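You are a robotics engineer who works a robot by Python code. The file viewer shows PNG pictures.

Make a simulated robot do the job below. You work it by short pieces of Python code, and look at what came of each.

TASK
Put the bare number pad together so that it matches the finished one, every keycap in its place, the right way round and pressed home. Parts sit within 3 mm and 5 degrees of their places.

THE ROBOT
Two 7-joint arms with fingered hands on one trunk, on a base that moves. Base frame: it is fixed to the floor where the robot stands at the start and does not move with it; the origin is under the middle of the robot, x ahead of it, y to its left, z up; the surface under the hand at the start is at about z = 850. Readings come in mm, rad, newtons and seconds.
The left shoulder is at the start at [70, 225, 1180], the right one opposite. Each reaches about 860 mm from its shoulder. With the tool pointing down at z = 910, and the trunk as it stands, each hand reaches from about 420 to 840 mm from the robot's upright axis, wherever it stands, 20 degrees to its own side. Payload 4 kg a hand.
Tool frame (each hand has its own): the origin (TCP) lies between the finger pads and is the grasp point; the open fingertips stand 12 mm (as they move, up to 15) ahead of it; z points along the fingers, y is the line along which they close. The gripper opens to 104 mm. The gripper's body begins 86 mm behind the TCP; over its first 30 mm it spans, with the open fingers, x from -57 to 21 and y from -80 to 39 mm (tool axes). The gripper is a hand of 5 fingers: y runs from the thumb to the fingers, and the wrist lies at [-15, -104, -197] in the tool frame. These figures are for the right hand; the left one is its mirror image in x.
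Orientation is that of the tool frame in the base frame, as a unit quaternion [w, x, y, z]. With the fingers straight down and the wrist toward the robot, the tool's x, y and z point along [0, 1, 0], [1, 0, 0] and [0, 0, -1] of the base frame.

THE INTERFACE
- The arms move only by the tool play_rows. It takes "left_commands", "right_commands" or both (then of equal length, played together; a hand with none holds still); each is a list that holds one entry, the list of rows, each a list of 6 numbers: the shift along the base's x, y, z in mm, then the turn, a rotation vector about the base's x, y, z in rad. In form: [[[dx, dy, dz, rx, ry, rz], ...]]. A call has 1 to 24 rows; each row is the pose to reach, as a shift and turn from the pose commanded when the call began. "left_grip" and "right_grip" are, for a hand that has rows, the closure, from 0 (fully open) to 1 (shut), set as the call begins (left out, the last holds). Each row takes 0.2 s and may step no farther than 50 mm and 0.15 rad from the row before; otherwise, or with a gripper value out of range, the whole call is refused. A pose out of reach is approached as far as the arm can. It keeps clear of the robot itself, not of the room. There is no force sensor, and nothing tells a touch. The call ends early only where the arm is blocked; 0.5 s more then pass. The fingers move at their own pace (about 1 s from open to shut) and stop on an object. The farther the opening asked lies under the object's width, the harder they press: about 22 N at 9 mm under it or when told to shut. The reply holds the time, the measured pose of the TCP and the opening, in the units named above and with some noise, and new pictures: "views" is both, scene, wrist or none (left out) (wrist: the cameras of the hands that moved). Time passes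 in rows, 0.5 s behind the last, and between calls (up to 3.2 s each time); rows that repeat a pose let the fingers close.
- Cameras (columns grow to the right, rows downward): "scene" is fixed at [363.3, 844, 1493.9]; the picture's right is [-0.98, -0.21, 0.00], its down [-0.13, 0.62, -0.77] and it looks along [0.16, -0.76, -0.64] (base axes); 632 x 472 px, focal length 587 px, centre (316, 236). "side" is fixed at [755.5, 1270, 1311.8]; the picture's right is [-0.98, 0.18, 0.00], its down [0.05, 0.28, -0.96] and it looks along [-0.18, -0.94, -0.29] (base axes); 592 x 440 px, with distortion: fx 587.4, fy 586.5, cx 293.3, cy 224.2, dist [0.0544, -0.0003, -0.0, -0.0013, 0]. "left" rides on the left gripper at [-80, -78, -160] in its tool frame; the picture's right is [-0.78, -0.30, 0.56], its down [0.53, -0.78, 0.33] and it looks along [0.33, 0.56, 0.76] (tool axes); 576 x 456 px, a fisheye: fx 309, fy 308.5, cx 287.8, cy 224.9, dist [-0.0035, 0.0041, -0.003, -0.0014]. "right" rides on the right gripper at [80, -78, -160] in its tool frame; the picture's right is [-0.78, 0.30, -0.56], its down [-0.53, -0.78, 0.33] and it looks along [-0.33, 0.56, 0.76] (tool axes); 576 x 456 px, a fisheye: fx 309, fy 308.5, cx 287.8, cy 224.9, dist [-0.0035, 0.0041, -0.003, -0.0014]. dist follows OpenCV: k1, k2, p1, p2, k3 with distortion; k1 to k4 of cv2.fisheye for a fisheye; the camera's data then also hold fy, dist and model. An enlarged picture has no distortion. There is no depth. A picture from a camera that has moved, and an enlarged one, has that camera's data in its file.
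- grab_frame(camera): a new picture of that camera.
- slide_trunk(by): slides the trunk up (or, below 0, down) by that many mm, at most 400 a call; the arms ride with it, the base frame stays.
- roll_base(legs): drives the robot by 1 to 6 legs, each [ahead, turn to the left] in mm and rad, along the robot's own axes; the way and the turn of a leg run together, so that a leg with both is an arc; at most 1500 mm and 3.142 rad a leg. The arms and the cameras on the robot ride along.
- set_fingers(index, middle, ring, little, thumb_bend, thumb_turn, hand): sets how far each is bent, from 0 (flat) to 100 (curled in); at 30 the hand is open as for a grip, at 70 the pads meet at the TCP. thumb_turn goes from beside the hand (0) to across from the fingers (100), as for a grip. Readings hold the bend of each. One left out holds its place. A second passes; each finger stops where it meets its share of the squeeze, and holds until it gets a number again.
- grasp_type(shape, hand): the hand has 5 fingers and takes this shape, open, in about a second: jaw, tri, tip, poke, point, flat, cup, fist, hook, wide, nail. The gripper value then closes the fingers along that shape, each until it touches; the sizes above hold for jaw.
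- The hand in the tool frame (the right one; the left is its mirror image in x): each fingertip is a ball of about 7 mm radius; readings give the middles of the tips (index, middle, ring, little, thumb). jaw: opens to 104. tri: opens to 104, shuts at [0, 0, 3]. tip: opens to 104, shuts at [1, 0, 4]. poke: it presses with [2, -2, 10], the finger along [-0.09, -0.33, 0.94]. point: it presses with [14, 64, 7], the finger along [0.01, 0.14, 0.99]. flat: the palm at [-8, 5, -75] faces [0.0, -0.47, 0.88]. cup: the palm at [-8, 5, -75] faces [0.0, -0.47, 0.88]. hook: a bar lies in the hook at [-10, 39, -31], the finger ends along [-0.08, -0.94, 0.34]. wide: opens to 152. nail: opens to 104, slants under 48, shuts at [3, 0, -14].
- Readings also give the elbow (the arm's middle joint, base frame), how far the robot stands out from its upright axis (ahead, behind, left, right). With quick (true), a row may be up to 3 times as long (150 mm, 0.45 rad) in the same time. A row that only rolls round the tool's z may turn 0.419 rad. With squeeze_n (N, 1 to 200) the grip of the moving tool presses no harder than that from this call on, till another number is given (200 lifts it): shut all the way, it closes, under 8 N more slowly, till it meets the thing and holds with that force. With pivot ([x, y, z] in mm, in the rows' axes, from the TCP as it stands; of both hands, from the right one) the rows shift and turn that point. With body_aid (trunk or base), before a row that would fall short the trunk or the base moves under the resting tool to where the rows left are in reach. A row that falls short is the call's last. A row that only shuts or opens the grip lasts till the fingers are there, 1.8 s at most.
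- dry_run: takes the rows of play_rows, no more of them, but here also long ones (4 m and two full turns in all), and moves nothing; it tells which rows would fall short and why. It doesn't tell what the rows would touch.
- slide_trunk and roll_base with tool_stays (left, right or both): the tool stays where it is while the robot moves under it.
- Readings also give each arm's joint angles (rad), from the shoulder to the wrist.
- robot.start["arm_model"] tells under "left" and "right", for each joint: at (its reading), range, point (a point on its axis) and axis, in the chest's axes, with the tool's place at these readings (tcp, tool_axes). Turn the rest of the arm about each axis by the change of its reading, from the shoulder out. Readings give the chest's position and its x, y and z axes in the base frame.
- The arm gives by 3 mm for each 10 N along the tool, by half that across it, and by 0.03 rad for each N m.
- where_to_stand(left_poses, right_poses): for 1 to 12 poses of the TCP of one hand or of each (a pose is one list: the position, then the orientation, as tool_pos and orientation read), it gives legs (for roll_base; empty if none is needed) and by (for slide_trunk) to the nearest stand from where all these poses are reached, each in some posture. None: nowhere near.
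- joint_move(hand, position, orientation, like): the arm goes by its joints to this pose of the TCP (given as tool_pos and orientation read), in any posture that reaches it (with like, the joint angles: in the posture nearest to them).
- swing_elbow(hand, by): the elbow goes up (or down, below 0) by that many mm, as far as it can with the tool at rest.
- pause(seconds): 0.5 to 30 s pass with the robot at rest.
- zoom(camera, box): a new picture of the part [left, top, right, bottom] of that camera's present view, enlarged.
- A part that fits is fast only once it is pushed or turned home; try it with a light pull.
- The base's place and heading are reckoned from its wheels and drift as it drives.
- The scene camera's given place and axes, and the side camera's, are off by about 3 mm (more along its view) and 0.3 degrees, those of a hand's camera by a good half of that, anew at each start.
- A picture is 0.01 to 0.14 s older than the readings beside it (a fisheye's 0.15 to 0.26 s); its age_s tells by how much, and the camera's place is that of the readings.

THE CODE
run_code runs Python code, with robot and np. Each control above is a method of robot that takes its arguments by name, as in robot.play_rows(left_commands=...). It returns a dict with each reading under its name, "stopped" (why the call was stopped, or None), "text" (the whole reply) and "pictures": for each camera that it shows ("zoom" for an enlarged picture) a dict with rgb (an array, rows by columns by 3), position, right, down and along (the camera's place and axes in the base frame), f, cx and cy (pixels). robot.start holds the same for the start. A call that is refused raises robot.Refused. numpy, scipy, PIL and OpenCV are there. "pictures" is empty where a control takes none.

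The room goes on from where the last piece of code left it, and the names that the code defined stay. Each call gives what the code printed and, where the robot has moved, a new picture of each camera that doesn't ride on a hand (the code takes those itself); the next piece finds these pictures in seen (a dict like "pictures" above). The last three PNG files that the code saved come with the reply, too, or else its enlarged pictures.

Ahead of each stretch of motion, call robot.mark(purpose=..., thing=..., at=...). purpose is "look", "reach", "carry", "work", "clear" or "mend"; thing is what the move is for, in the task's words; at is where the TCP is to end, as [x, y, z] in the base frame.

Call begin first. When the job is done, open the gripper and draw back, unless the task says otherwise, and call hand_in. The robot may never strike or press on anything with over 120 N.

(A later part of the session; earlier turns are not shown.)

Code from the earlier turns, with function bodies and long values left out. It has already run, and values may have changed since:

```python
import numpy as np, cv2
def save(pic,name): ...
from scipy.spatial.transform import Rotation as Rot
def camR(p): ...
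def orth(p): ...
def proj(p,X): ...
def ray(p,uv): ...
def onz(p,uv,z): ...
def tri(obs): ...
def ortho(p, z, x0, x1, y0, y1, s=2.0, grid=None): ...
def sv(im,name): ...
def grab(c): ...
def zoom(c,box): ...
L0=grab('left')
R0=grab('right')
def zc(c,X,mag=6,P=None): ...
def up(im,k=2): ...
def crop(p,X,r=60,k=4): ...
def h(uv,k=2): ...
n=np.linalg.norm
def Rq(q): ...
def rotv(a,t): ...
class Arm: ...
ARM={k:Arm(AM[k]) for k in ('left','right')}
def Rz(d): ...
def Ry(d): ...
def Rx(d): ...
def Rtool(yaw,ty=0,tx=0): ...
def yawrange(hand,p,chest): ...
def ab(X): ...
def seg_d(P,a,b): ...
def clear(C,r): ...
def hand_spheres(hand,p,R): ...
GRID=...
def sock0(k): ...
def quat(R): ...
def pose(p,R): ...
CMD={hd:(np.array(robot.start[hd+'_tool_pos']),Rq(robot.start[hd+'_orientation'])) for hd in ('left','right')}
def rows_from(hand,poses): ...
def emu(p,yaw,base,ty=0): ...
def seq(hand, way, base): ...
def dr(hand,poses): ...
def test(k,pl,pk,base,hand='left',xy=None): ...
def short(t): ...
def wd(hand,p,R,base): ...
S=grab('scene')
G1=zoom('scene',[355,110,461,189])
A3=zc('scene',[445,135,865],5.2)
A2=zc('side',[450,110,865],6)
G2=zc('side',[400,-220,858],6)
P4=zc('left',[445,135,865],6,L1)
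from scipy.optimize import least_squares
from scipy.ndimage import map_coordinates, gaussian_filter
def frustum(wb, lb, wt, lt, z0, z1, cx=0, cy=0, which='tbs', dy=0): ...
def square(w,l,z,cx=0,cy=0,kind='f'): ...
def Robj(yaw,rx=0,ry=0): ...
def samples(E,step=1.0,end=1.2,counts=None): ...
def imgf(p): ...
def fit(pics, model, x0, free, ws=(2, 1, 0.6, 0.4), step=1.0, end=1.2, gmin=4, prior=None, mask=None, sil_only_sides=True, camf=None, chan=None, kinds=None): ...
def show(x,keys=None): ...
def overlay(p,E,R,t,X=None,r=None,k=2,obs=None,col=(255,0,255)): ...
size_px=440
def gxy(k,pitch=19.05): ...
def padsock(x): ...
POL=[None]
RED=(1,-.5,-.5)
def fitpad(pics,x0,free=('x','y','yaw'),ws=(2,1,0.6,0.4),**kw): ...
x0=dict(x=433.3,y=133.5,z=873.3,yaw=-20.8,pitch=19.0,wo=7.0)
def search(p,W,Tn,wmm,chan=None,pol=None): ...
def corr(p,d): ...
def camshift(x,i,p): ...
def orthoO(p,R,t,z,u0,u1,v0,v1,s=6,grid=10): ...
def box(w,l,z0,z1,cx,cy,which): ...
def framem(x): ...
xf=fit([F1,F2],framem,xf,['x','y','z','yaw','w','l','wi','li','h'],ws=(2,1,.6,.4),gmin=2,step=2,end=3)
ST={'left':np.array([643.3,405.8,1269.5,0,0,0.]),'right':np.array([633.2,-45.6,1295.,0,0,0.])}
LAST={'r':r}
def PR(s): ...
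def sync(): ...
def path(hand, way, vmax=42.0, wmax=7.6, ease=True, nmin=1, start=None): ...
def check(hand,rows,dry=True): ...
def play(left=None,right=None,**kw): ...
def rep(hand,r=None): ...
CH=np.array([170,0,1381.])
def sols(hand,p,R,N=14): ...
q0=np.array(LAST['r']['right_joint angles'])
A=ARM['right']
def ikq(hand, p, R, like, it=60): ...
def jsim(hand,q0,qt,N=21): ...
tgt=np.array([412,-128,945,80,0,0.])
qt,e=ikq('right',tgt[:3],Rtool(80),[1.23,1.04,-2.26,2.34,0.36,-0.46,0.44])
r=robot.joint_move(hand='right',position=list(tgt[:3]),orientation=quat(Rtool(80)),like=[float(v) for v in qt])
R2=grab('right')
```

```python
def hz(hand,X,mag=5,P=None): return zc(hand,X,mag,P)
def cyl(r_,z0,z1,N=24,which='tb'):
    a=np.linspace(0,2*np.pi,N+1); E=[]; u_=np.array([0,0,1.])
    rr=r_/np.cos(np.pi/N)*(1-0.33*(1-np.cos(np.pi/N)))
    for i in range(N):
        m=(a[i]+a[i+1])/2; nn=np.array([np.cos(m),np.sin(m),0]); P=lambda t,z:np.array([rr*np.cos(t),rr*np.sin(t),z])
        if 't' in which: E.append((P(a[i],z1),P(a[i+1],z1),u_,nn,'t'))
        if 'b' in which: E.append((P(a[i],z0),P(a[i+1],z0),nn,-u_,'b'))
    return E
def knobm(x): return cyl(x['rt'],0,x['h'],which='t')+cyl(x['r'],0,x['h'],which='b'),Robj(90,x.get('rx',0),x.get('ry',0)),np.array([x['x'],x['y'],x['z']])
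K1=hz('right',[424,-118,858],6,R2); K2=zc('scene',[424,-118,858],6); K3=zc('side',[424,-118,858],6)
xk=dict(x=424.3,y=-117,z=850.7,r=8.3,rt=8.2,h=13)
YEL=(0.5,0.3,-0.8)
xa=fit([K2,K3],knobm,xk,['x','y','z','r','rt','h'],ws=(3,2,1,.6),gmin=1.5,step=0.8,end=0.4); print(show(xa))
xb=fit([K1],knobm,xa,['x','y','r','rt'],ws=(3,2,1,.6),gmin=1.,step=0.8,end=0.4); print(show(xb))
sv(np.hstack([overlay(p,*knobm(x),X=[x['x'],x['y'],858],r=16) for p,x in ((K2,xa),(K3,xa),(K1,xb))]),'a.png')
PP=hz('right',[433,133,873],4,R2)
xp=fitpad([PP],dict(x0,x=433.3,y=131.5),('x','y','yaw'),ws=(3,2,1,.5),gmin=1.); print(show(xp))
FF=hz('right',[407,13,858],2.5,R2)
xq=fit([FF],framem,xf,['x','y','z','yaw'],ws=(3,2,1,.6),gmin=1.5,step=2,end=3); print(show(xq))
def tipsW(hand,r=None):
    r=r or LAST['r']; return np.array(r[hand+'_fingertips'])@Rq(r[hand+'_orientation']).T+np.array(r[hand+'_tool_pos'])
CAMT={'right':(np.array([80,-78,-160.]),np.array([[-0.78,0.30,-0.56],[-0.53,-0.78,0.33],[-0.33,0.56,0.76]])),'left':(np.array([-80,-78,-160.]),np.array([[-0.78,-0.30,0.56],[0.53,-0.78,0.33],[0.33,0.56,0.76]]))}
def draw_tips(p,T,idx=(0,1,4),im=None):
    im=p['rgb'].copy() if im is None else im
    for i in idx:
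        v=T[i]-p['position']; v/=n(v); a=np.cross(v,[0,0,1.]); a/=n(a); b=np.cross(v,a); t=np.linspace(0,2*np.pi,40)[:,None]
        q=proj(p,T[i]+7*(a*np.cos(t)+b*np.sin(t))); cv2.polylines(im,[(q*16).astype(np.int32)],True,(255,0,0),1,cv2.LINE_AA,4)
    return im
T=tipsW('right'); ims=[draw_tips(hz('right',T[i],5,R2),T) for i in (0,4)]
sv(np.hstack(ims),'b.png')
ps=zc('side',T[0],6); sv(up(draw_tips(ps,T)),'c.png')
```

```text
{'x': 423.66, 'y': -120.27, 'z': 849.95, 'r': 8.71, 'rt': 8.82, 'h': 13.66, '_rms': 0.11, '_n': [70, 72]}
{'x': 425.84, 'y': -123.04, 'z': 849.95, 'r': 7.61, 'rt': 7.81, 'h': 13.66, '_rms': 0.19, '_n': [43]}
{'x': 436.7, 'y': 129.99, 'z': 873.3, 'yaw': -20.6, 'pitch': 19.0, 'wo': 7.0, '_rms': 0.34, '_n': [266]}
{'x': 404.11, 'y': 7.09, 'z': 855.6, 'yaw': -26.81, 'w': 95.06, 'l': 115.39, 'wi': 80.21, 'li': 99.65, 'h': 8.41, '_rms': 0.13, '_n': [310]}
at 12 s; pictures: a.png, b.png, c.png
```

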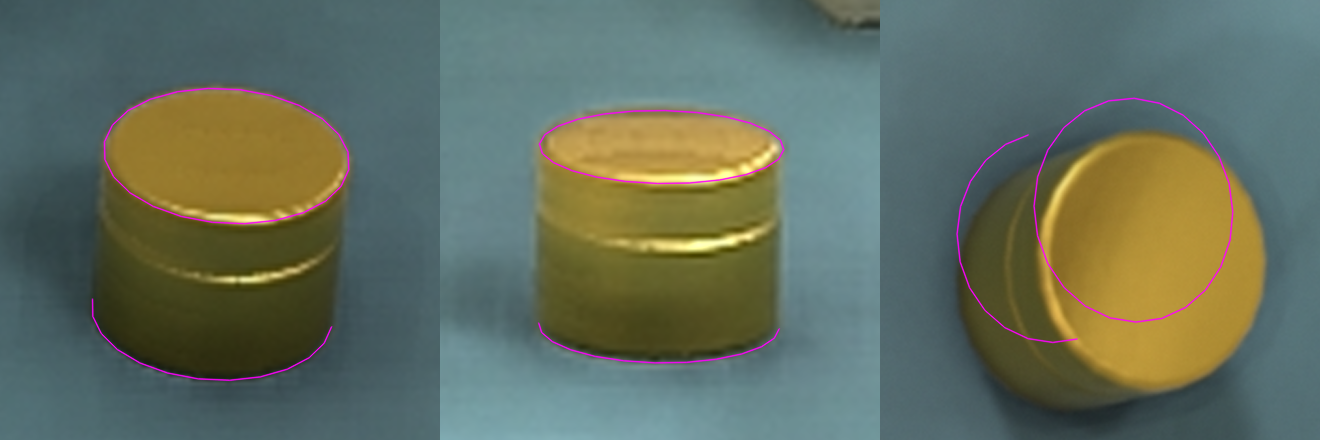

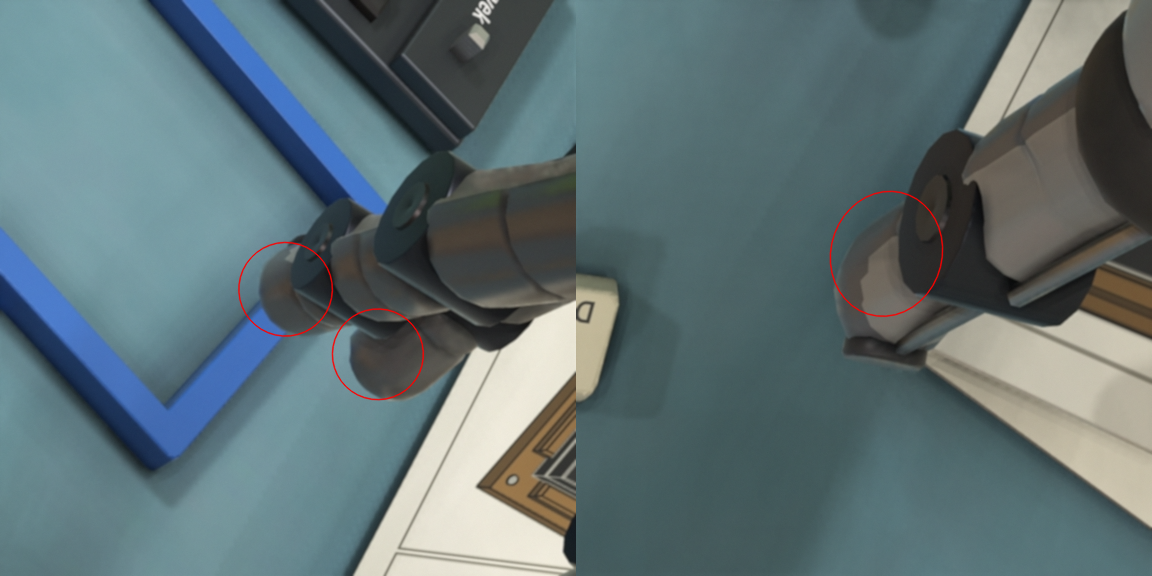

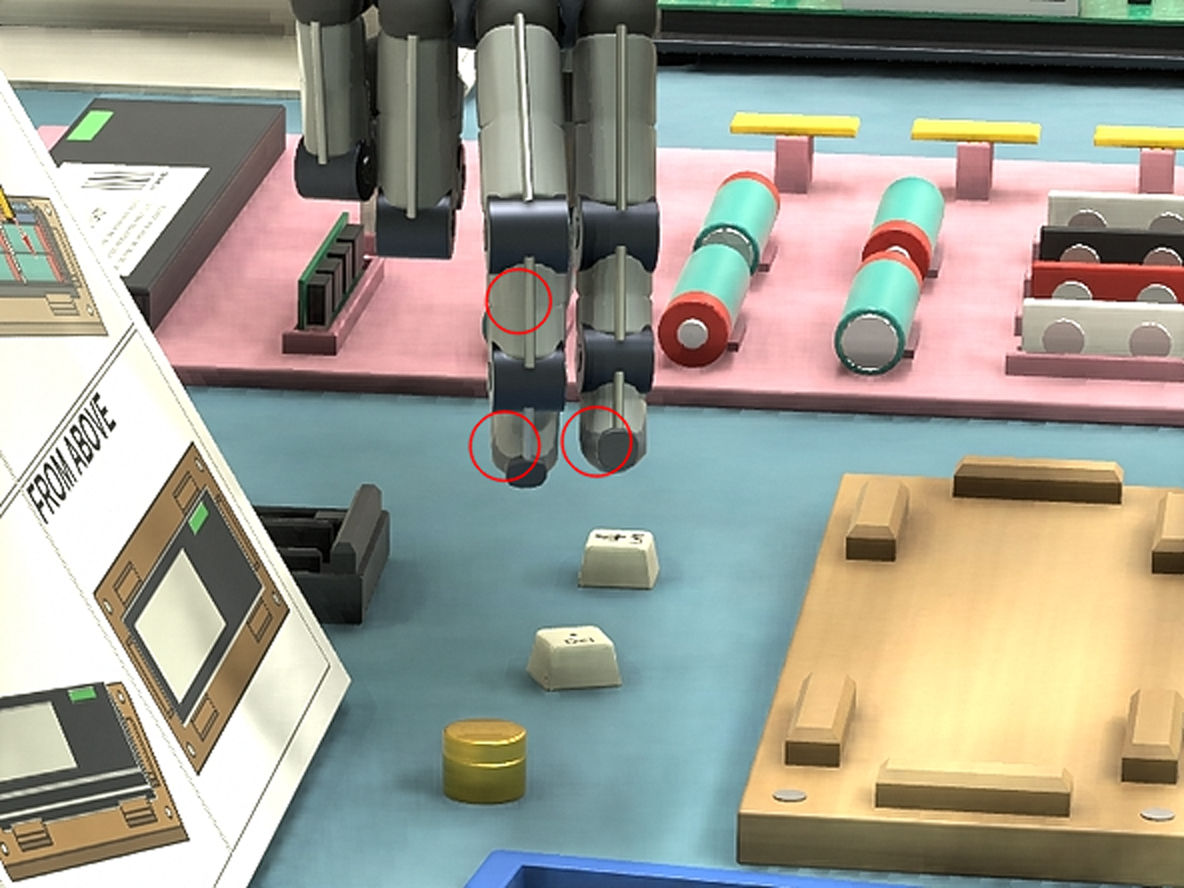

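```python
def xform(E,R,t): return [(R@a+t,R@b+t,R@n1,R@n2,k) for a,b,n1,n2,k in E]
xpad0=fitpad([A3,A2],dict(x0,pitch=19.0,wo=7.0),('x','y','z','yaw'),ws=(1.5,1,.5),gmin=1.5); print(show(xpad0))
def cam6(x,i,p): return corr(p,np.array([x['dx'],x['dy'],x['dz'],x['ax']/1000,x['ay']/1000,x['az']/1000]))
def capm(x):
    L=x.get('L',0); Wd=x.get('W',0)
    return frustum(x['wb']+Wd,x['wb']+L,x['wt']+Wd,x['wt']+L,0,x['h']),Robj(x['yaw'],x.get('rx',0),x.get('ry',0)),np.array([x['x'],x['y'],x['z']])
Gs=zc('scene',[384,-192,858],6,S) 
xd=fit([G1,G2],capm,dict(x=384.3,y=-195,z=850.3,yaw=-91,wb=18,wt=14,h=10),['x','y','z','yaw','wb','wt','h'],ws=(3,2,1,.6),gmin=1.5,step=0.8,end=1.5); print(show(xd))
Ew=xform(*framem(xf))+xform(*knobm(xa))+xform(*capm(xd))
DD=hz('right',[384,-195,856],6,R2)
xc=dict(dx=2.5,dy=6,dz=-4.5,ax=0,ay=0,az=0)
I3=np.eye(3); Z3=np.zeros(3)
sv(np.hstack([overlay(cam6(xc,0,K1),Ew,I3,Z3,X=[424,-120,857],r=18),overlay(cam6(xc,0,DD),Ew,I3,Z3,X=[384,-195,856],r=20),overlay(cam6(xc,0,PP),*padsock(xpad0),X=[433,133,873],r=50)]),'a.png')
sv(np.hstack([overlay(p,*capm(xd),X=[384,-195,856],r=16) for p in (G1,G2)]),'b.png')
```

```text
{'x': 433.35, 'y': 133.64, 'z': 873.41, 'yaw': -20.89, 'pitch': 19.0, 'wo': 7.0, '_rms': 0.12, '_n': [272, 244]}
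{'x': 384.48, 'y': -198.11, 'z': 849.78, 'yaw': -88.29, 'wb': 18.08, 'wt': 14.37, 'h': 9.43, '_rms': 0.23, '_n': [97, 104]}
at 12 s; pictures: a.png, b.png
```

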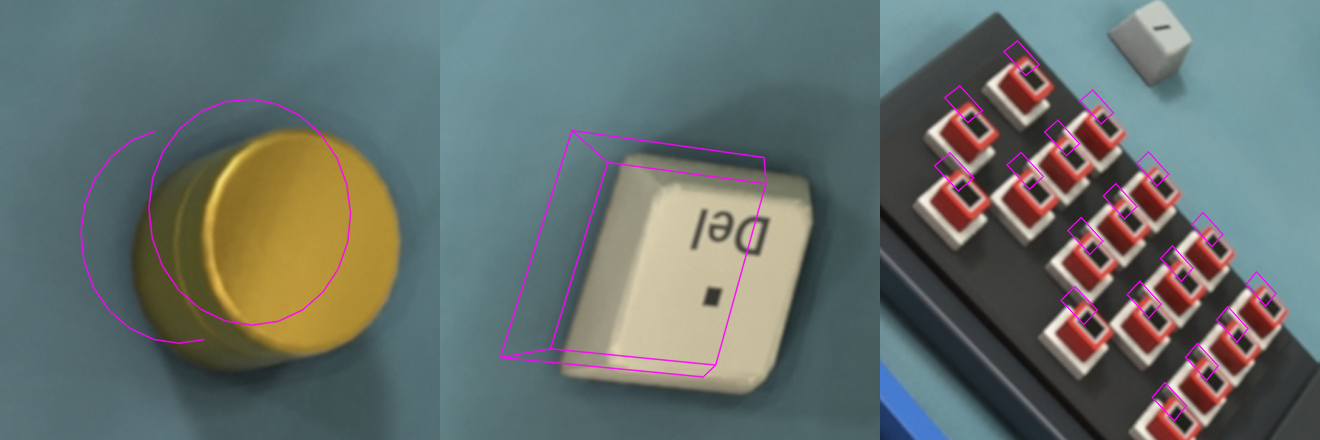

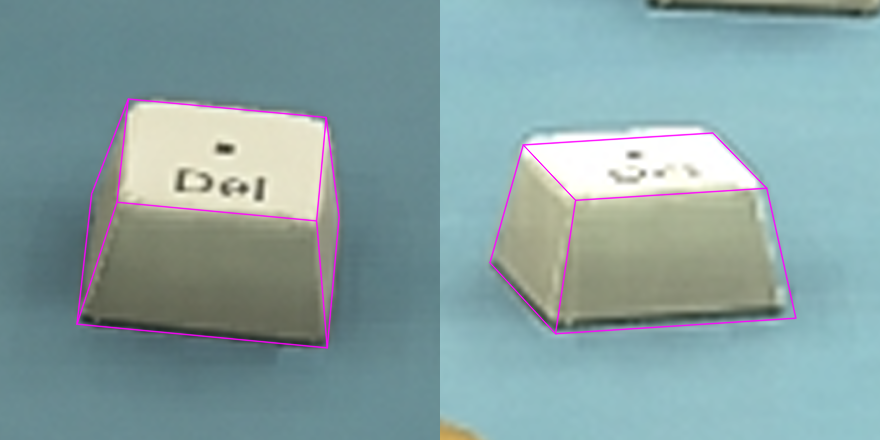

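```python
def unov(p,X,r,q):
    u,v=proj(p,X)[0]; ppm=p['f']/((np.array(X)-p['position'])@np.array(p['along'])); k=size_px/(2*r*ppm)
    return (np.array(q,float)-size_px/2)/k+[u,v]
_,Rf,tf=framem(xf); _,Rpp,tpp=padsock(xpad0); _,Rd,td=capm(xd)
cor=[(K1,unov(cam6(xc,0,K1),[424,-120,857],18,(304,241)),[xa['x'],xa['y'],xa['z']+xa['h']]),
 (DD,unov(cam6(xc,0,DD),[384,-195,856],20,(712-440,297)),onz(G1,h((669,554)),859.9)[0]),
 (PP,unov(cam6(xc,0,PP),[433,133,873],50,(1035-880,75)),Rpp@[*gxy('0',19),0]+tpp),
 (PP,unov(cam6(xc,0,PP),[433,133,873],50,(973-880,189)),Rpp@[*gxy('Enter',19),0]+tpp),
 (PP,unov(cam6(xc,0,PP),[433,133,873],50,(1093-880,323)),Rpp@[*gxy('+',19),0]+tpp),
 (R2,h((383,316)),Rf@[47.5,-57.5,8.5]+tf),(R2,h((500,242)),Rf@[-47.5,-57.5,8.5]+tf)]
ks=['dx','dy','dz','ax','ay','az']
def res(v):
    x=dict(zip(ks,v)); o=[]
    for p,uv,X in cor:
        pc=cam6(x,0,p); o.append(np.cross(np.array(X)-pc['position'],ray(pc,uv)[0]))
    return np.r_[np.concatenate(o),v[3:]/8]
sol=least_squares(res,np.zeros(6)); print(sol.x.round(1),sol.fun.round(1))
xc=dict(zip(ks,sol.x))
def redcam(x,i,p): return cam6(x,i,p)
Eall=Ew+xform(*padsock(xpad0))
def cm(pc,W,K,x): return np.ones(len(W),bool)
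xc=fit([K1,DD,PP,FF],lambda x:(Eall,I3,Z3),xc,ks,ws=(1,.6,.4),gmin=1.5,step=1.5,end=0.5,camf=cam6); print(show(xc))
sv(np.hstack([overlay(cam6(xc,0,K1),Ew,I3,Z3,X=[424,-120,857],r=18),overlay(cam6(xc,0,DD),Ew,I3,Z3,X=[384,-195,856],r=20),overlay(cam6(xc,0,PP),*padsock(xpad0),X=[433,133,873],r=50)]),'a.png')
r=LAST['r']; Rt=Rq(r['right_orientation']); print('cam in tool',Rt.T@(R2['position']-np.array(r['right_tool_pos'])), (camR(R2)@Rt).round(3))
print('cam in tool0',Rq(robot.start['right_orientation']).T@(R0['position']-np.array(robot.start['right_tool_pos'])))
```

```text
[-2.7  8.5 -1.8 -4.   3.8 -3.6] [ 0.6 -0.2  0.2 -0.   0.2 -0.   0.3  0.1  0.2  1.  -0.4 -0.2  0.1  0.1
  0.2 -1.1 -0.  -0.1 -0.8  0.  -0.2 -0.5  0.5 -0.4]
{'dx': 0.2, 'dy': 7.62, 'dz': -3.57, 'ax': 0.68, 'ay': 7.17, 'az': 1.15, '_rms': 0.16, '_n': [36, 40, 362, 698]}
cam in tool [  80.89967241  -77.99681723 -163.04186427] [[-0.778  0.296 -0.554]
 [-0.534 -0.777  0.335]
 [-0.332  0.556  0.762]]
cam in tool0 [  79.47325315  -75.87325315 -160.42004703]
at 12 s; pictures: a.png
```

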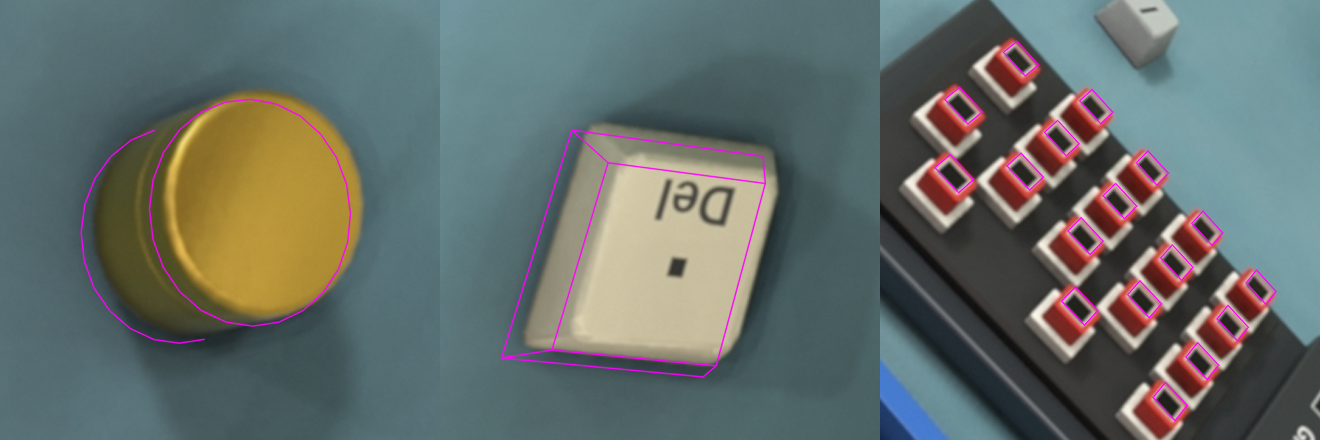

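```python
def tipsC(hand,r=None):
    r=r or LAST['r']; p,R=CMD[hand]; return np.array(r[hand+'_fingertips'])@R.T+p
T=tipsC('right'); TL=tipsC('left')
def tile(p,X,r,T,idx):
    u,v=proj(p,X)[0]; ppm=p['f']/((np.array(X)-p['position'])@np.array(p['along'])); k=size_px/(2*r*ppm)
    q=dict(p); q['f']=p['f']*k; q['cx']=(p['cx']-u)*k+size_px/2; q['cy']=(p['cy']-v)*k+size_px/2; q.pop('_f',None)
    if 'fy' in q: q['fy']*=k
    q['rgb']=cv2.warpAffine(p['rgb'],np.array([[k,0,size_px/2-u*k],[0,k,size_px/2-v*k]]),(size_px,size_px),flags=cv2.INTER_CUBIC)
    return draw_tips(q,T,idx),q
Tm=(T[0]+T[1])/2
S2=grab('scene')
a,qa=tile(zc('scene',Tm,6),Tm,22,T,(0,1)); b,qb=tile(zc('side',Tm,6),Tm,22,T,(0,1))
c,qc=tile(zc('scene',TL[4],6),TL[4],22,TL,(4,)); d,qd=tile(zc('side',TL[4],6),TL[4],22,TL,(4,))
e,qe=tile(zc('scene',TL[0],6),TL[0],22,TL,(0,1)); f,qf=tile(zc('side',TL[0],6),TL[0],22,TL,(0,1))
sv(np.vstack([np.hstack([a,c,e]),np.hstack([b,d,f])]),'a.png')
print(grab('right')['position'],grab('right')['position'],R2['position'])
```

```text
[ 319.5 -191.4 1106.1] [ 319.5 -191.4 1106.1] [ 319.5 -191.4 1106.1]
at 12 s; pictures: a.png
```

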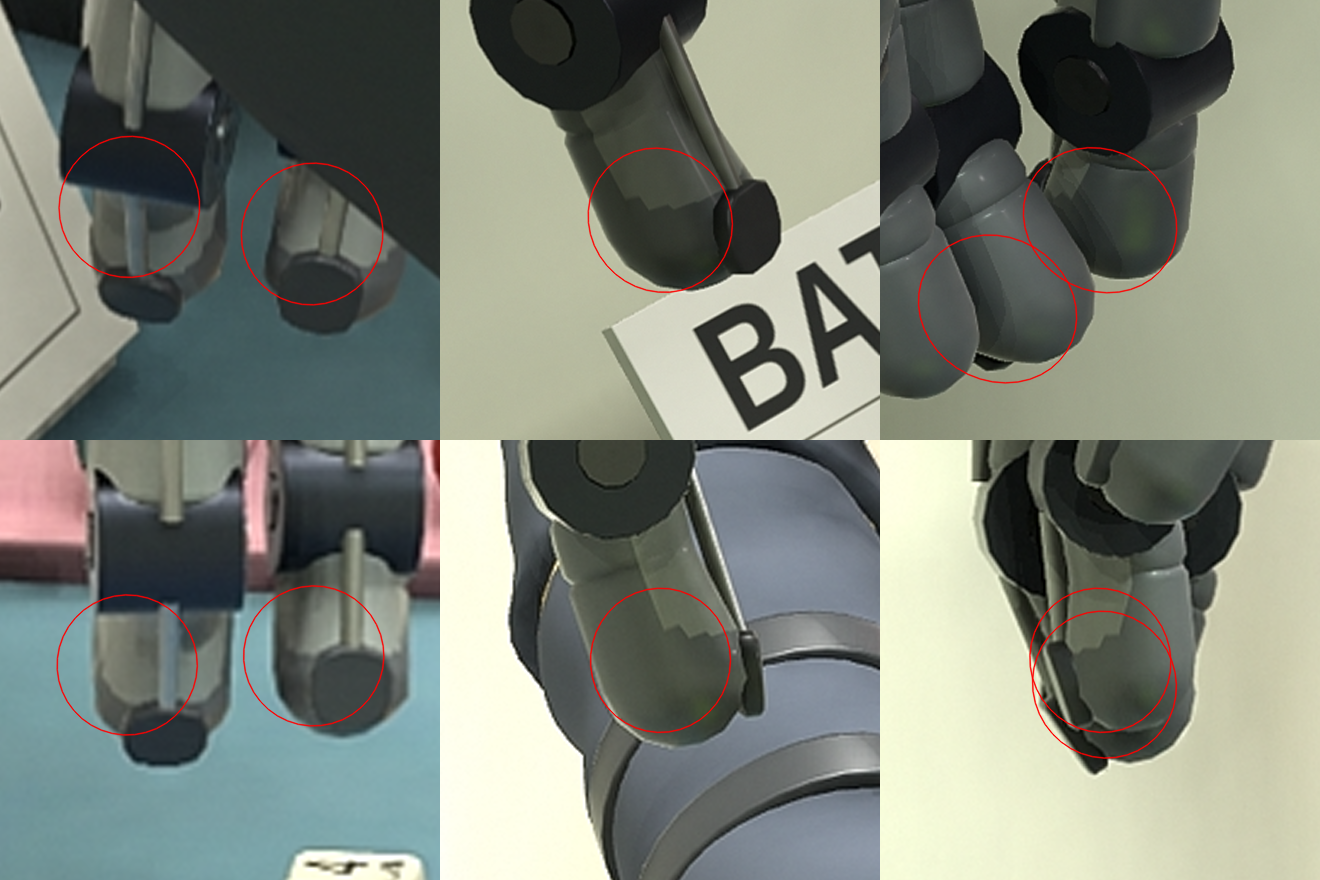

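```python
HS=np.array([(0,20,3,7),(3,35,-18,9),(5,42,-45,10),(10,15,-88,13),(-15,42,-45,10),(-28,35,-42,10),(-47,30,-55,10),(-45,15,-88,13),(-15,-10,-105,40),(-15,-45,-130,42),(-15,-70,-155,45),(-15,-104,-197,48),(0,-20,3,7),(0,-35,-40,10),(0,-40,-90,20),(80,-78,-160,24),(50,-78,-160,20)],float)
OFF={'right':np.array([3,-2,1.3]),'left':np.array([1.5,-1,0.7])}
shaftW=Rpp@[30,71.5,2.3]+tpp; print(shaftW)
for y in (20,40,60,80,100):
    print(y,np.round(clear(*hand_spheres('right',np.array([424,-120,864.]),Rtool(y)))),np.round(clear(*hand_spheres('right',shaftW+[0,0,5],Rtool(y)))))
kn=np.array([xa['x'],xa['y'],850.])+OFF['right']
rows=path('right',[(kn[0]-1,kn[1],895,72),(kn[0],kn[1],866,70)],vmax=22)
print(check('right',rows)); 
r2=path('right',[(kn[0],kn[1]+5,895,70),(470,20,915,66),(shaftW[0]+3,shaftW[1]-2,900,63),(shaftW[0]+3,shaftW[1]-2,880,63)],start=rows[-1])
print(check('right',np.vstack([rows,r2])))
```

```text
[489.44574636  80.11086686 875.7134026 ]
20 [  6. 226.] [ 25. 238.]
40 [  4. 224.] [ 23. 235.]
60 [  8. 228.] [ 27. 240.]
80 [ 18. 206.] [ 36. 218.]
100 [ 18. 175.] [ 36. 186.]
rows 5 sign 11 wall 215 wrist 301..358 | every row is in reach
rows 13 sign 11 wall 215 wrist 301..426 | every row is in reach
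at 12 s; pictures: scene, side
```

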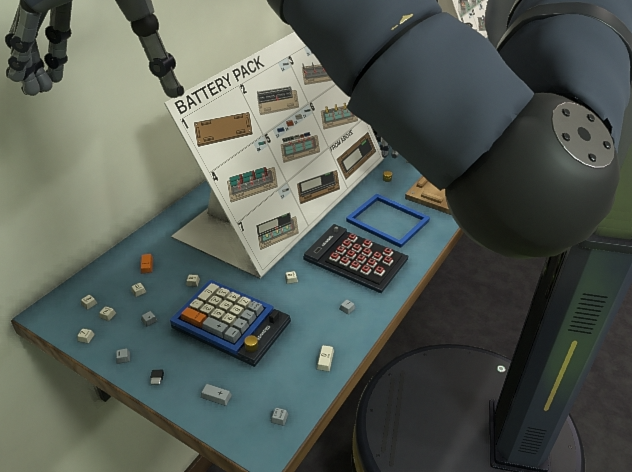

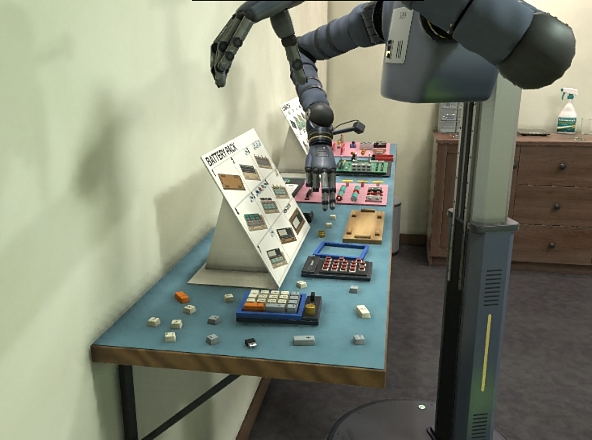

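```python
robot.mark(purpose='reach',thing='knob',at=[float(kn[0]),float(kn[1]),866])
rows=path('right',[(kn[0]-2,kn[1]-1,900,80),(kn[0],kn[1],866.5,80)],vmax=18)
print(check('right',rows,False))
r=play(right=rows,right_grip=0.66); rep('right'); print(r['right_fingertips'])
def cam_cmd(hand,p,s=None):
    # the picture with its camera placed from the commanded pose and the calibrated mount
    pos,R=PR(ST[hand] if s is None else s); m,Rm=MOUNT[hand]; q=dict(p); q['position']=pos+R@m
    Rc=Rm@R.T; q['right'],q['down'],q['along']=Rc; return q
MOUNT={'right':(np.array([80,-78,-160.]),orth(R0)@Rq(robot.start['right_orientation'])),'left':(np.array([-80,-78,-160.]),orth(L0)@Rq(robot.start['left_orientation']))}
R3=grab('right'); T=tipsC('right')
K4=hz('right',kn+[0,0,10],4,R3)
a,_=tile(cam_cmd('right',K4),kn+[0,0,10],35,T,(0,1,4))
Tw=T-OFF['right']; kw_=np.array([xa['x'],xa['y'],860])
b,_=tile(zc('side',kw_,6),kw_,35,Tw,(0,1,4)); c,_=tile(zc('scene',kw_,6),kw_,35,Tw,(0,1,4))
sv(np.hstack([a,b,c]),'a.png'); sv(up(R3['rgb']),'b.png')
```

```text
rows 7 sign 16 wall 203 wrist 299..366
t 13.6 right cmd [ 426.7 -122.3  866.5   80.     0.     0. ] err [ 0.2 -1.  -0.4] rot [ 0.11 -0.01  0.24] w 34.6 tips [8.7, 24.6, 4.3] [0.1, -26.6, 2.0] chest z 1381.4 q [0.976, 0.906, -2.129, 2.046, 0.283, -0.346, 0.447]
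[[8.7, 24.6, 4.3], [-7.9, 23.9, 3.4], [-24.8, -7.4, -55.1], [-37.0, -8.3, -61.8], [0.1, -26.6, 2.0]]
at 14 s; pictures: scene, side, a.png, b.png
```

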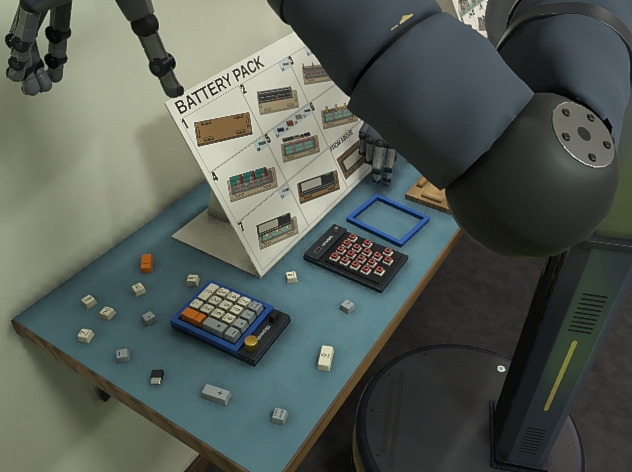

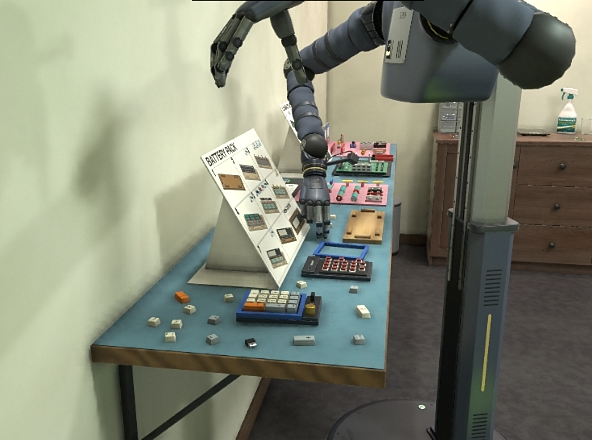

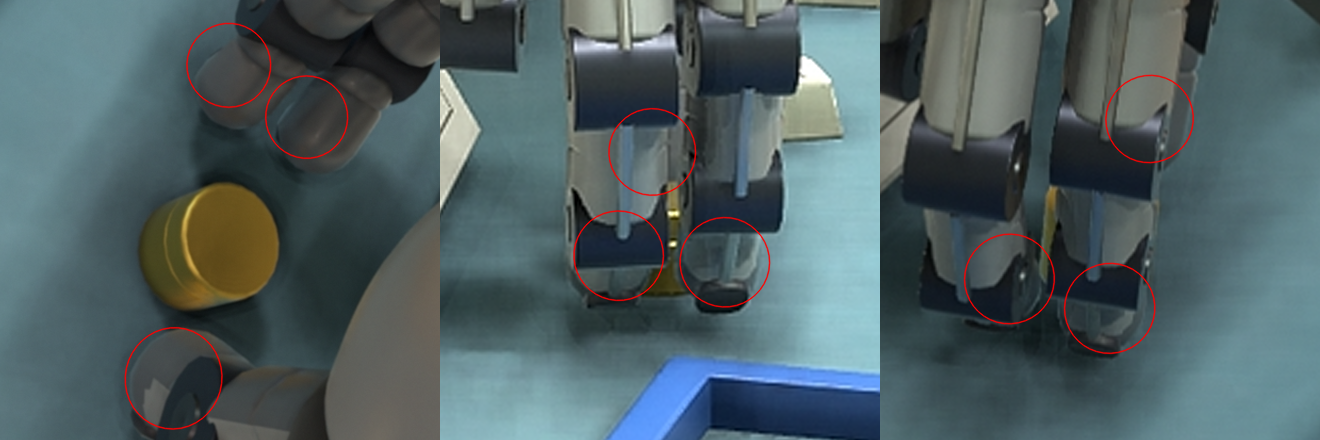

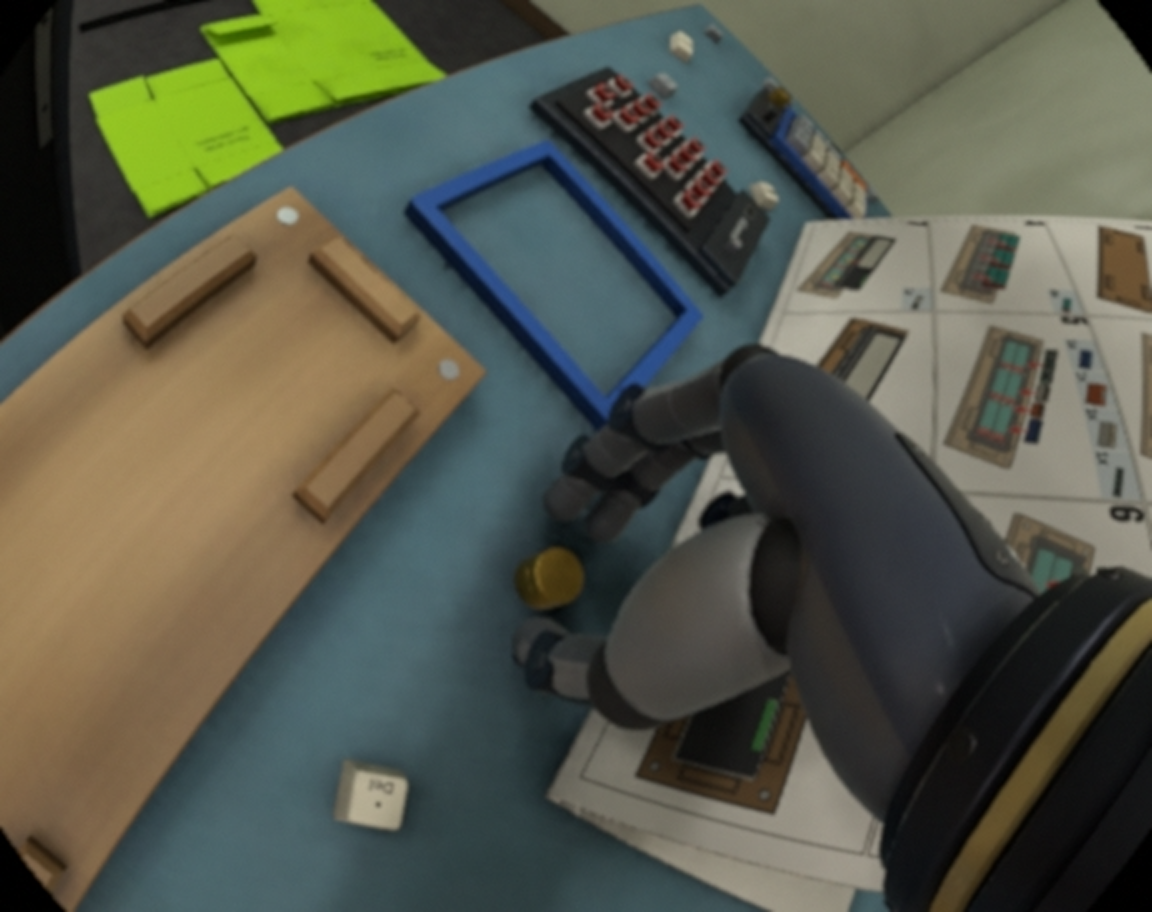

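```python
DD2=hz('right',[387,-200,856],5,R3); FF2=hz('right',[410,11,858],2.3,R3); PP2=hz('right',[436,131,873],4,R3); S_R3=ST['right'].copy()
r=play(right=[ST['right']],right_grip=1.0,squeeze_n=10); rep('right'); print(r['right_fingertips'],r['right_bend'])
R4=grab('right'); T=tipsC('right'); K5=hz('right',kn+[0,0,10],5,R4)
a,_=tile(cam_cmd('right',K5),kn+[0,0,10],30,T,(0,1,4))
Tw=T-OFF['right']
b,_=tile(zc('side',kw_,6),kw_,30,Tw,(0,1,4)); c,_=tile(zc('scene',kw_,6),kw_,30,Tw,(0,1,4))
sv(np.hstack([a,b,c]),'a.png')
```

```text
t 15.1 right cmd [ 426.7 -122.3  866.5   80.     0.     0. ] err [ 0.1 -1.3  0. ] rot [ 0.11 -0.01  0.24] w 8.2 tips [9.3, 8.4, 4.1] [0.0, -15.4, 3.2] chest z 1381.4 q [0.976, 0.908, -2.129, 2.047, 0.283, -0.347, 0.447]
[[9.3, 8.4, 4.1], [-8.8, 9.2, 3.8], [-24.2, -7.5, -56.8], [-35.5, -8.5, -62.9], [0.0, -15.4, 3.2]] [67.0, 68.0, 96.0, 97.0, 65.0, 100.0]
at 15 s; pictures: scene, side, a.png
```

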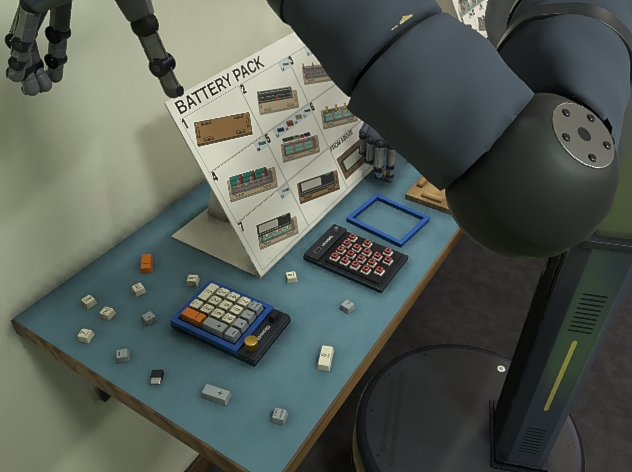

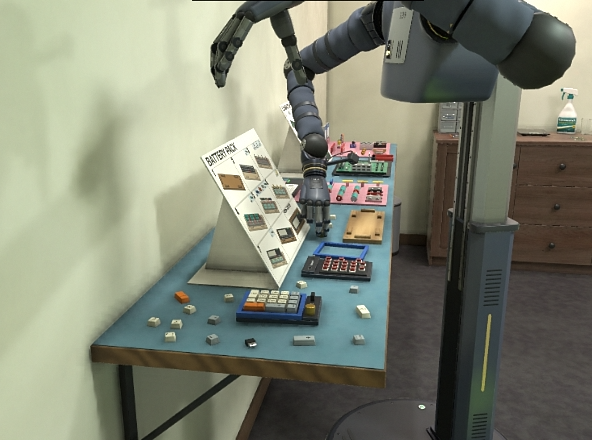

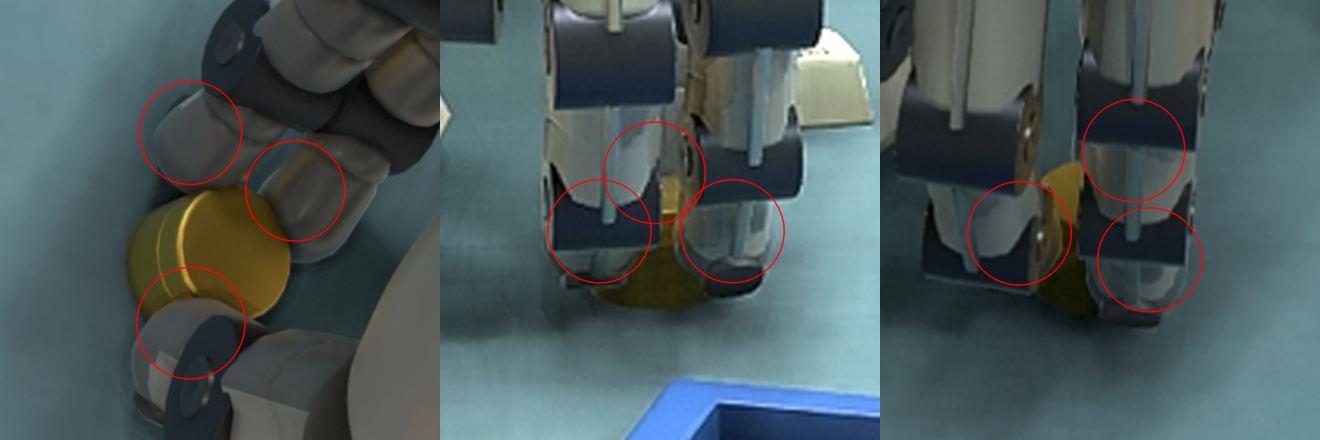

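```python
S_K5=ST['right'].copy()
tg=shaftW+OFF['right']+[0.3,2,0]
robot.mark(purpose='carry',thing='knob',at=[float(tg[0]),float(tg[1]),884.])
rows=path('right',[(kn[0],kn[1]+2,888,80),(452,-25,912,80),(tg[0]-1,tg[1]-8,906,80),(tg[0],tg[1],898,80)],vmax=32)
print(check('right',rows))
r=play(right=rows); rep('right'); print(r['right_fingertips'])
R5=grab('right'); K6=hz('right',CMD['right'][0]+[0,0,-8],5,R5); PP3=hz('right',[436,131,873],2.6,R5); S_R5=ST['right'].copy()
sv(up(R5['rgb']),'a.png'); 
Xs=shaftW+[0,0,8]; Kd=zc('side',Xs,6); Ks=zc('scene',Xs,6)
sv(np.hstack([tile(K6,CMD['right'][0]+[0,0,-8],30,T,())[0],tile(Kd,Xs,25,T,())[0],tile(Ks,Xs,25,T,())[0]]),'b.png')
```

```text
rows 10 sign 23 wall 203 wrist 341..429 | every row is in reach
t 17.6 right cmd [492.7  80.1 898.   80.    0.    0. ] err [-0.7 -0.5  1.6] rot [ 0.11 -0.01  0.24] w 7.0 tips [9.7, 9.2, 5.0] [0.0, -15.4, 3.2] chest z 1381.8 q [1.072, 0.309, -1.984, 1.803, 0.583, -0.599, 0.553]
[[9.7, 9.2, 5.0], [-8.9, 9.0, 3.6], [-24.9, -5.0, -65.5], [-37.6, -4.6, -71.3], [0.0, -15.4, 3.2]]
at 18 s; pictures: scene, side, a.png, b.png
```

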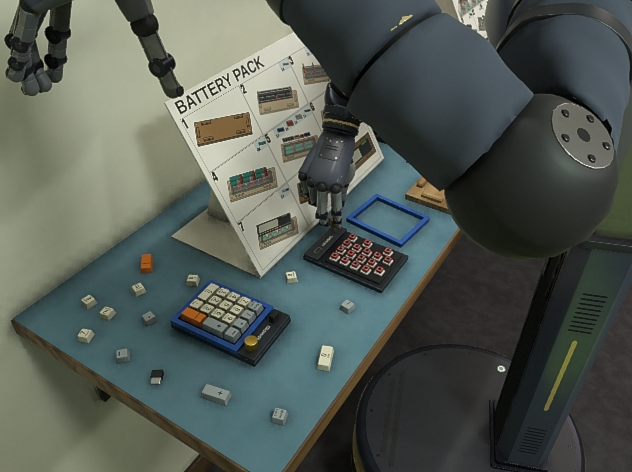

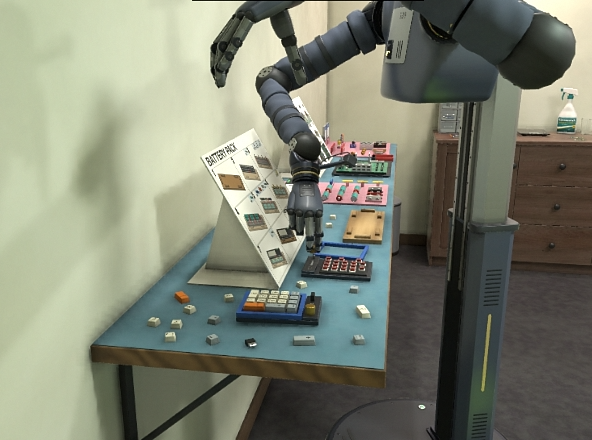

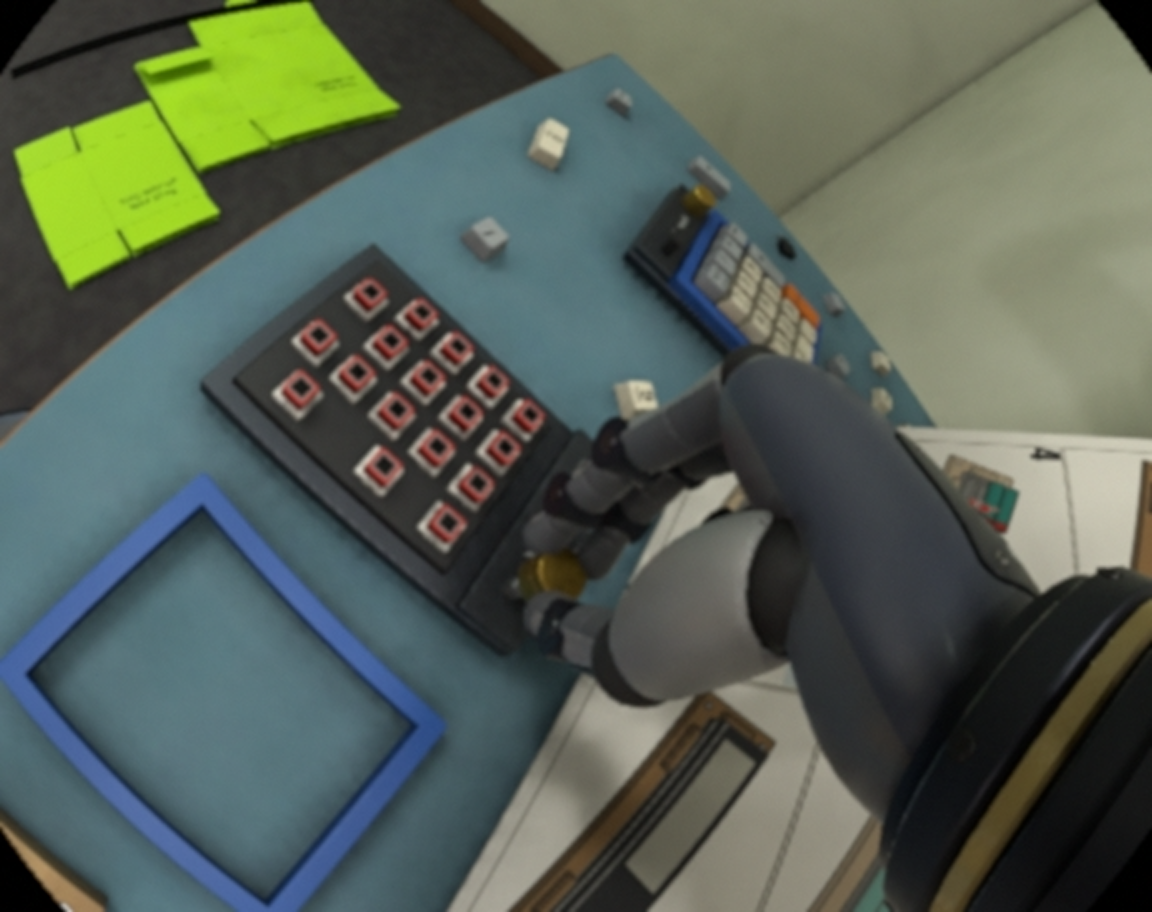

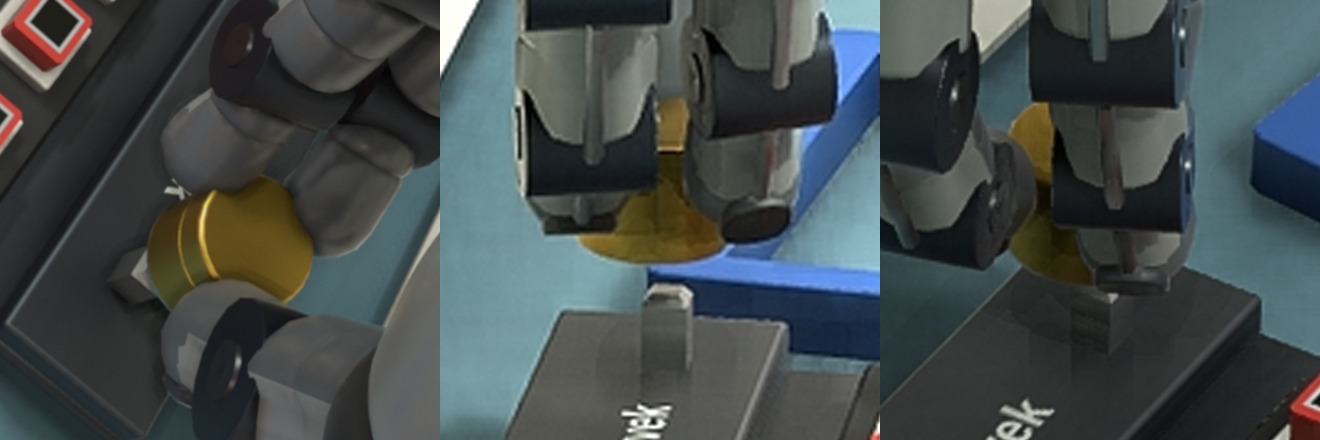

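```python
PAD=dict(x=433.35,y=133.64,z=873.41,yaw=-20.8,pitch=19.0,wo=7.0)
OPEN=set(GRID)
def padopen(x):
    E=[]
    for k in OPEN:
        u,v=gxy(k,x['pitch']); E+=square(x['wo'],x['wo'],0,u,v)
    return E,Robj(x['yaw']),np.array([x['x'],x['y'],x['z']])
def corr_about(p,d,C):
    q=dict(p); Rr=Rot.from_rotvec(np.array(d[3:6])/1000).as_matrix(); q['position']=C+Rr@(np.array(p['position'])-C)+np.array(d[:3])
    for k in ('right','down','along'): q[k]=Rr@np.array(p[k])
    return q
def coarse(p,E,R,t,rng_=6,step=0.75,chan=RED,pol=1):
    # best sideways shift of the camera by edge support
    P,Tn,N1,N2,K,_=samples(E,2.0,1.0); W=P@R.T+t; Tw=Tn@R.T
    v=p['position']-W; vis=((v*(N1@R.T)).sum(1)>0)|((v*(N2@R.T)).sum(1)>0); W=W[vis]; Tw=Tw[vis]
    m=np.cross(W-p['position'],Tw); m/=n(m,axis=1)[:,None]; im=imgf(p); g=im@np.array(chan,float) if chan is not None else None
    best=[]
    for dx in np.arange(-rng_,rng_+.01,step):
        for dy in np.arange(-rng_,rng_+.01,step):
            a=proj(p,W+[dx,dy,0]+0.5*m); b=proj(p,W+[dx,dy,0]-0.5*m)
            if g is not None:
                d=map_coordinates(g,[a[:,1],a[:,0]],order=1)-map_coordinates(g,[b[:,1],b[:,0]],order=1)
                s=np.clip(d*pol*SGN,-10,25).mean() if pol else np.minimum(np.abs(d),25).mean()
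            else:
                d=np.stack([map_coordinates(im[...,c],[a[:,1],a[:,0]],order=1)-map_coordinates(im[...,c],[b[:,1],b[:,0]],order=1) for c in range(3)],1); s=np.minimum(n(d,axis=1),35).mean()
            best.append((s,dx,dy))
    best.sort(reverse=True); return best[0]
SGN=1
def register(pics,pad=None,rot=3.,tr=4.,co=True,d0=None,mask=None,ws=(1,.6,.4)):
    pad=pad or PAD; C=np.array([pad['x'],pad['y'],pad['z']]); x=dict(zip(ks,d0 if d0 is not None else np.zeros(6)))
    cf=lambda x,i,p: corr_about(p,[x[k] for k in ks],C)
    if co:
        s,dx,dy=coarse(cf(x,0,pics[0]),*padopen(pad),rng_=8); x['dx']-=dx; x['dy']-=dy
    POL[0]=1
    try: x=fit(pics,lambda x:padopen(pad),x,ks,ws=ws,chan=RED,step=1.0,end=1.0,gmin=1.5,camf=cf,mask=mask,prior={k:(0,tr if k[0]=='d' else rot) for k in ks})
    finally: POL[0]=None
    d=np.array([x[k] for k in ks]); return d,(lambda p:corr_about(p,d,C)),x
p=cam_cmd('right',PP3); 
for SGN in (1,-1): print(SGN,coarse(p,*padopen(PAD),rng_=9))
```

```text
1 (np.float64(25.0), np.float64(2.25), np.float64(-5.25))
-1 (np.float64(12.307055115260768), np.float64(4.5), np.float64(-3.75))
at 18 s; pictures: none, as the robot has not moved
```

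```python
SGN=1
_co=coarse
def coarse(p,E,R,t,rng_=6,step=0.75,chan=RED,pol=1):
    P,Tn,N1,N2,K,_=samples(E,2.0,1.0); W=P@R.T+t; Tw=Tn@R.T
    v=p['position']-W; vis=((v*(N1@R.T)).sum(1)>0)|((v*(N2@R.T)).sum(1)>0); W=W[vis]; Tw=Tw[vis]
    m=np.cross(W-p['position'],Tw); m/=n(m,axis=1)[:,None]; im=imgf(p); g=im@np.array(chan,float) if chan is not None else None
    D_=np.array([(dx,dy,0) for dx in np.arange(-rng_,rng_+.01,step) for dy in np.arange(-rng_,rng_+.01,step)])
    Wa=(W[None]+D_[:,None]).reshape(-1,3); mm=np.tile(m,(len(D_),1))
    a=proj(p,Wa+0.5*mm); b=proj(p,Wa-0.5*mm)
    if g is not None:
        d=map_coordinates(g,[a[:,1],a[:,0]],order=1,mode='nearest')-map_coordinates(g,[b[:,1],b[:,0]],order=1,mode='nearest'); s=np.clip(d,-20,80) if pol else np.minimum(np.abs(d),60)
    else:
        d=np.stack([map_coordinates(im[...,c],[a[:,1],a[:,0]],order=1,mode='nearest')-map_coordinates(im[...,c],[b[:,1],b[:,0]],order=1,mode='nearest') for c in range(3)],1); s=np.sqrt(np.minimum(n(d,axis=1),80))
    s=s.reshape(len(D_),-1).mean(1); i=s.argmax(); return s[i],D_[i,0],D_[i,1]
dR,cR,x=register([cam_cmd('right',PP3)],rot=6); print('right',dR.round(2),x['_rms'],x['_n'])
As=zc('scene',[445,135,865],5.2); Ad=zc('side',[450,110,865],6)
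dS,cS,x=register([As],rot=2,tr=2,co=False); print('scene',dS.round(2),x['_rms'],x['_n'])
dD,cD,x=register([Ad],rot=2,tr=2,co=False); print('side',dD.round(2),x['_rms'],x['_n'])
_,Rp,tp=padopen(PAD)
def shaftm(x): return frustum(x['w'],x['w'],x['w'],x['w'],-6.6,x['z']-1.1,x['u'],x['v'],'ts')+square(x['wt'],x['wt'],x['z'],x['u'],x['v']),Rp,tp
d4,c4,x=register([P4],rot=2); print('left',d4.round(2),x['_rms'])
ps=[cS(A3),cD(A2),c4(P4)]
xs=fit(ps,shaftm,dict(w=5,wt=3,z=2.3,u=30,v=71.6),['w','wt','z','u','v'],ws=(.7,.5,.3),gmin=1.5,step=0.5,end=0.5,sil_only_sides=False); print(show(xs))
pk=[cR(cam_cmd('right',K6)),cD(Kd),cS(Ks)]
xk=dict(x=490.5,y=79,z=882,r=8.7,rt=8.6,h=13.6)
sv(np.vstack([np.hstack([overlay(p,*shaftm(xs),X=Rp@[30,71.6,0]+tp,r=9) for p in ps]),np.hstack([overlay(p,xform(*knobm(xk))+xform(*shaftm(xs)),I3,Z3,X=[490,79,884],r=18) for p in pk])]),'a.png')
```

```text
right [-2.39  4.88  0.57 -0.57  2.33  0.11] 0.04366872102015474 [340]
scene [-0.14  0.98  0.84 -2.53  4.33 -0.44] 0.04247660622444491 [340]
side [ 1.33  3.82  1.64 -1.04 -2.06 -4.01] 0.059551878250947286 [305]
left [ 1.22  0.86 -0.78  1.14 -7.59 -1.26] 0.06393694923701328
{'w': 5.26, 'wt': 3.54, 'z': 2.48, 'u': 29.95, 'v': 70.87, '_rms': 0.16, '_n': [81, 81, 82]}
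at 18 s; pictures: a.png
```

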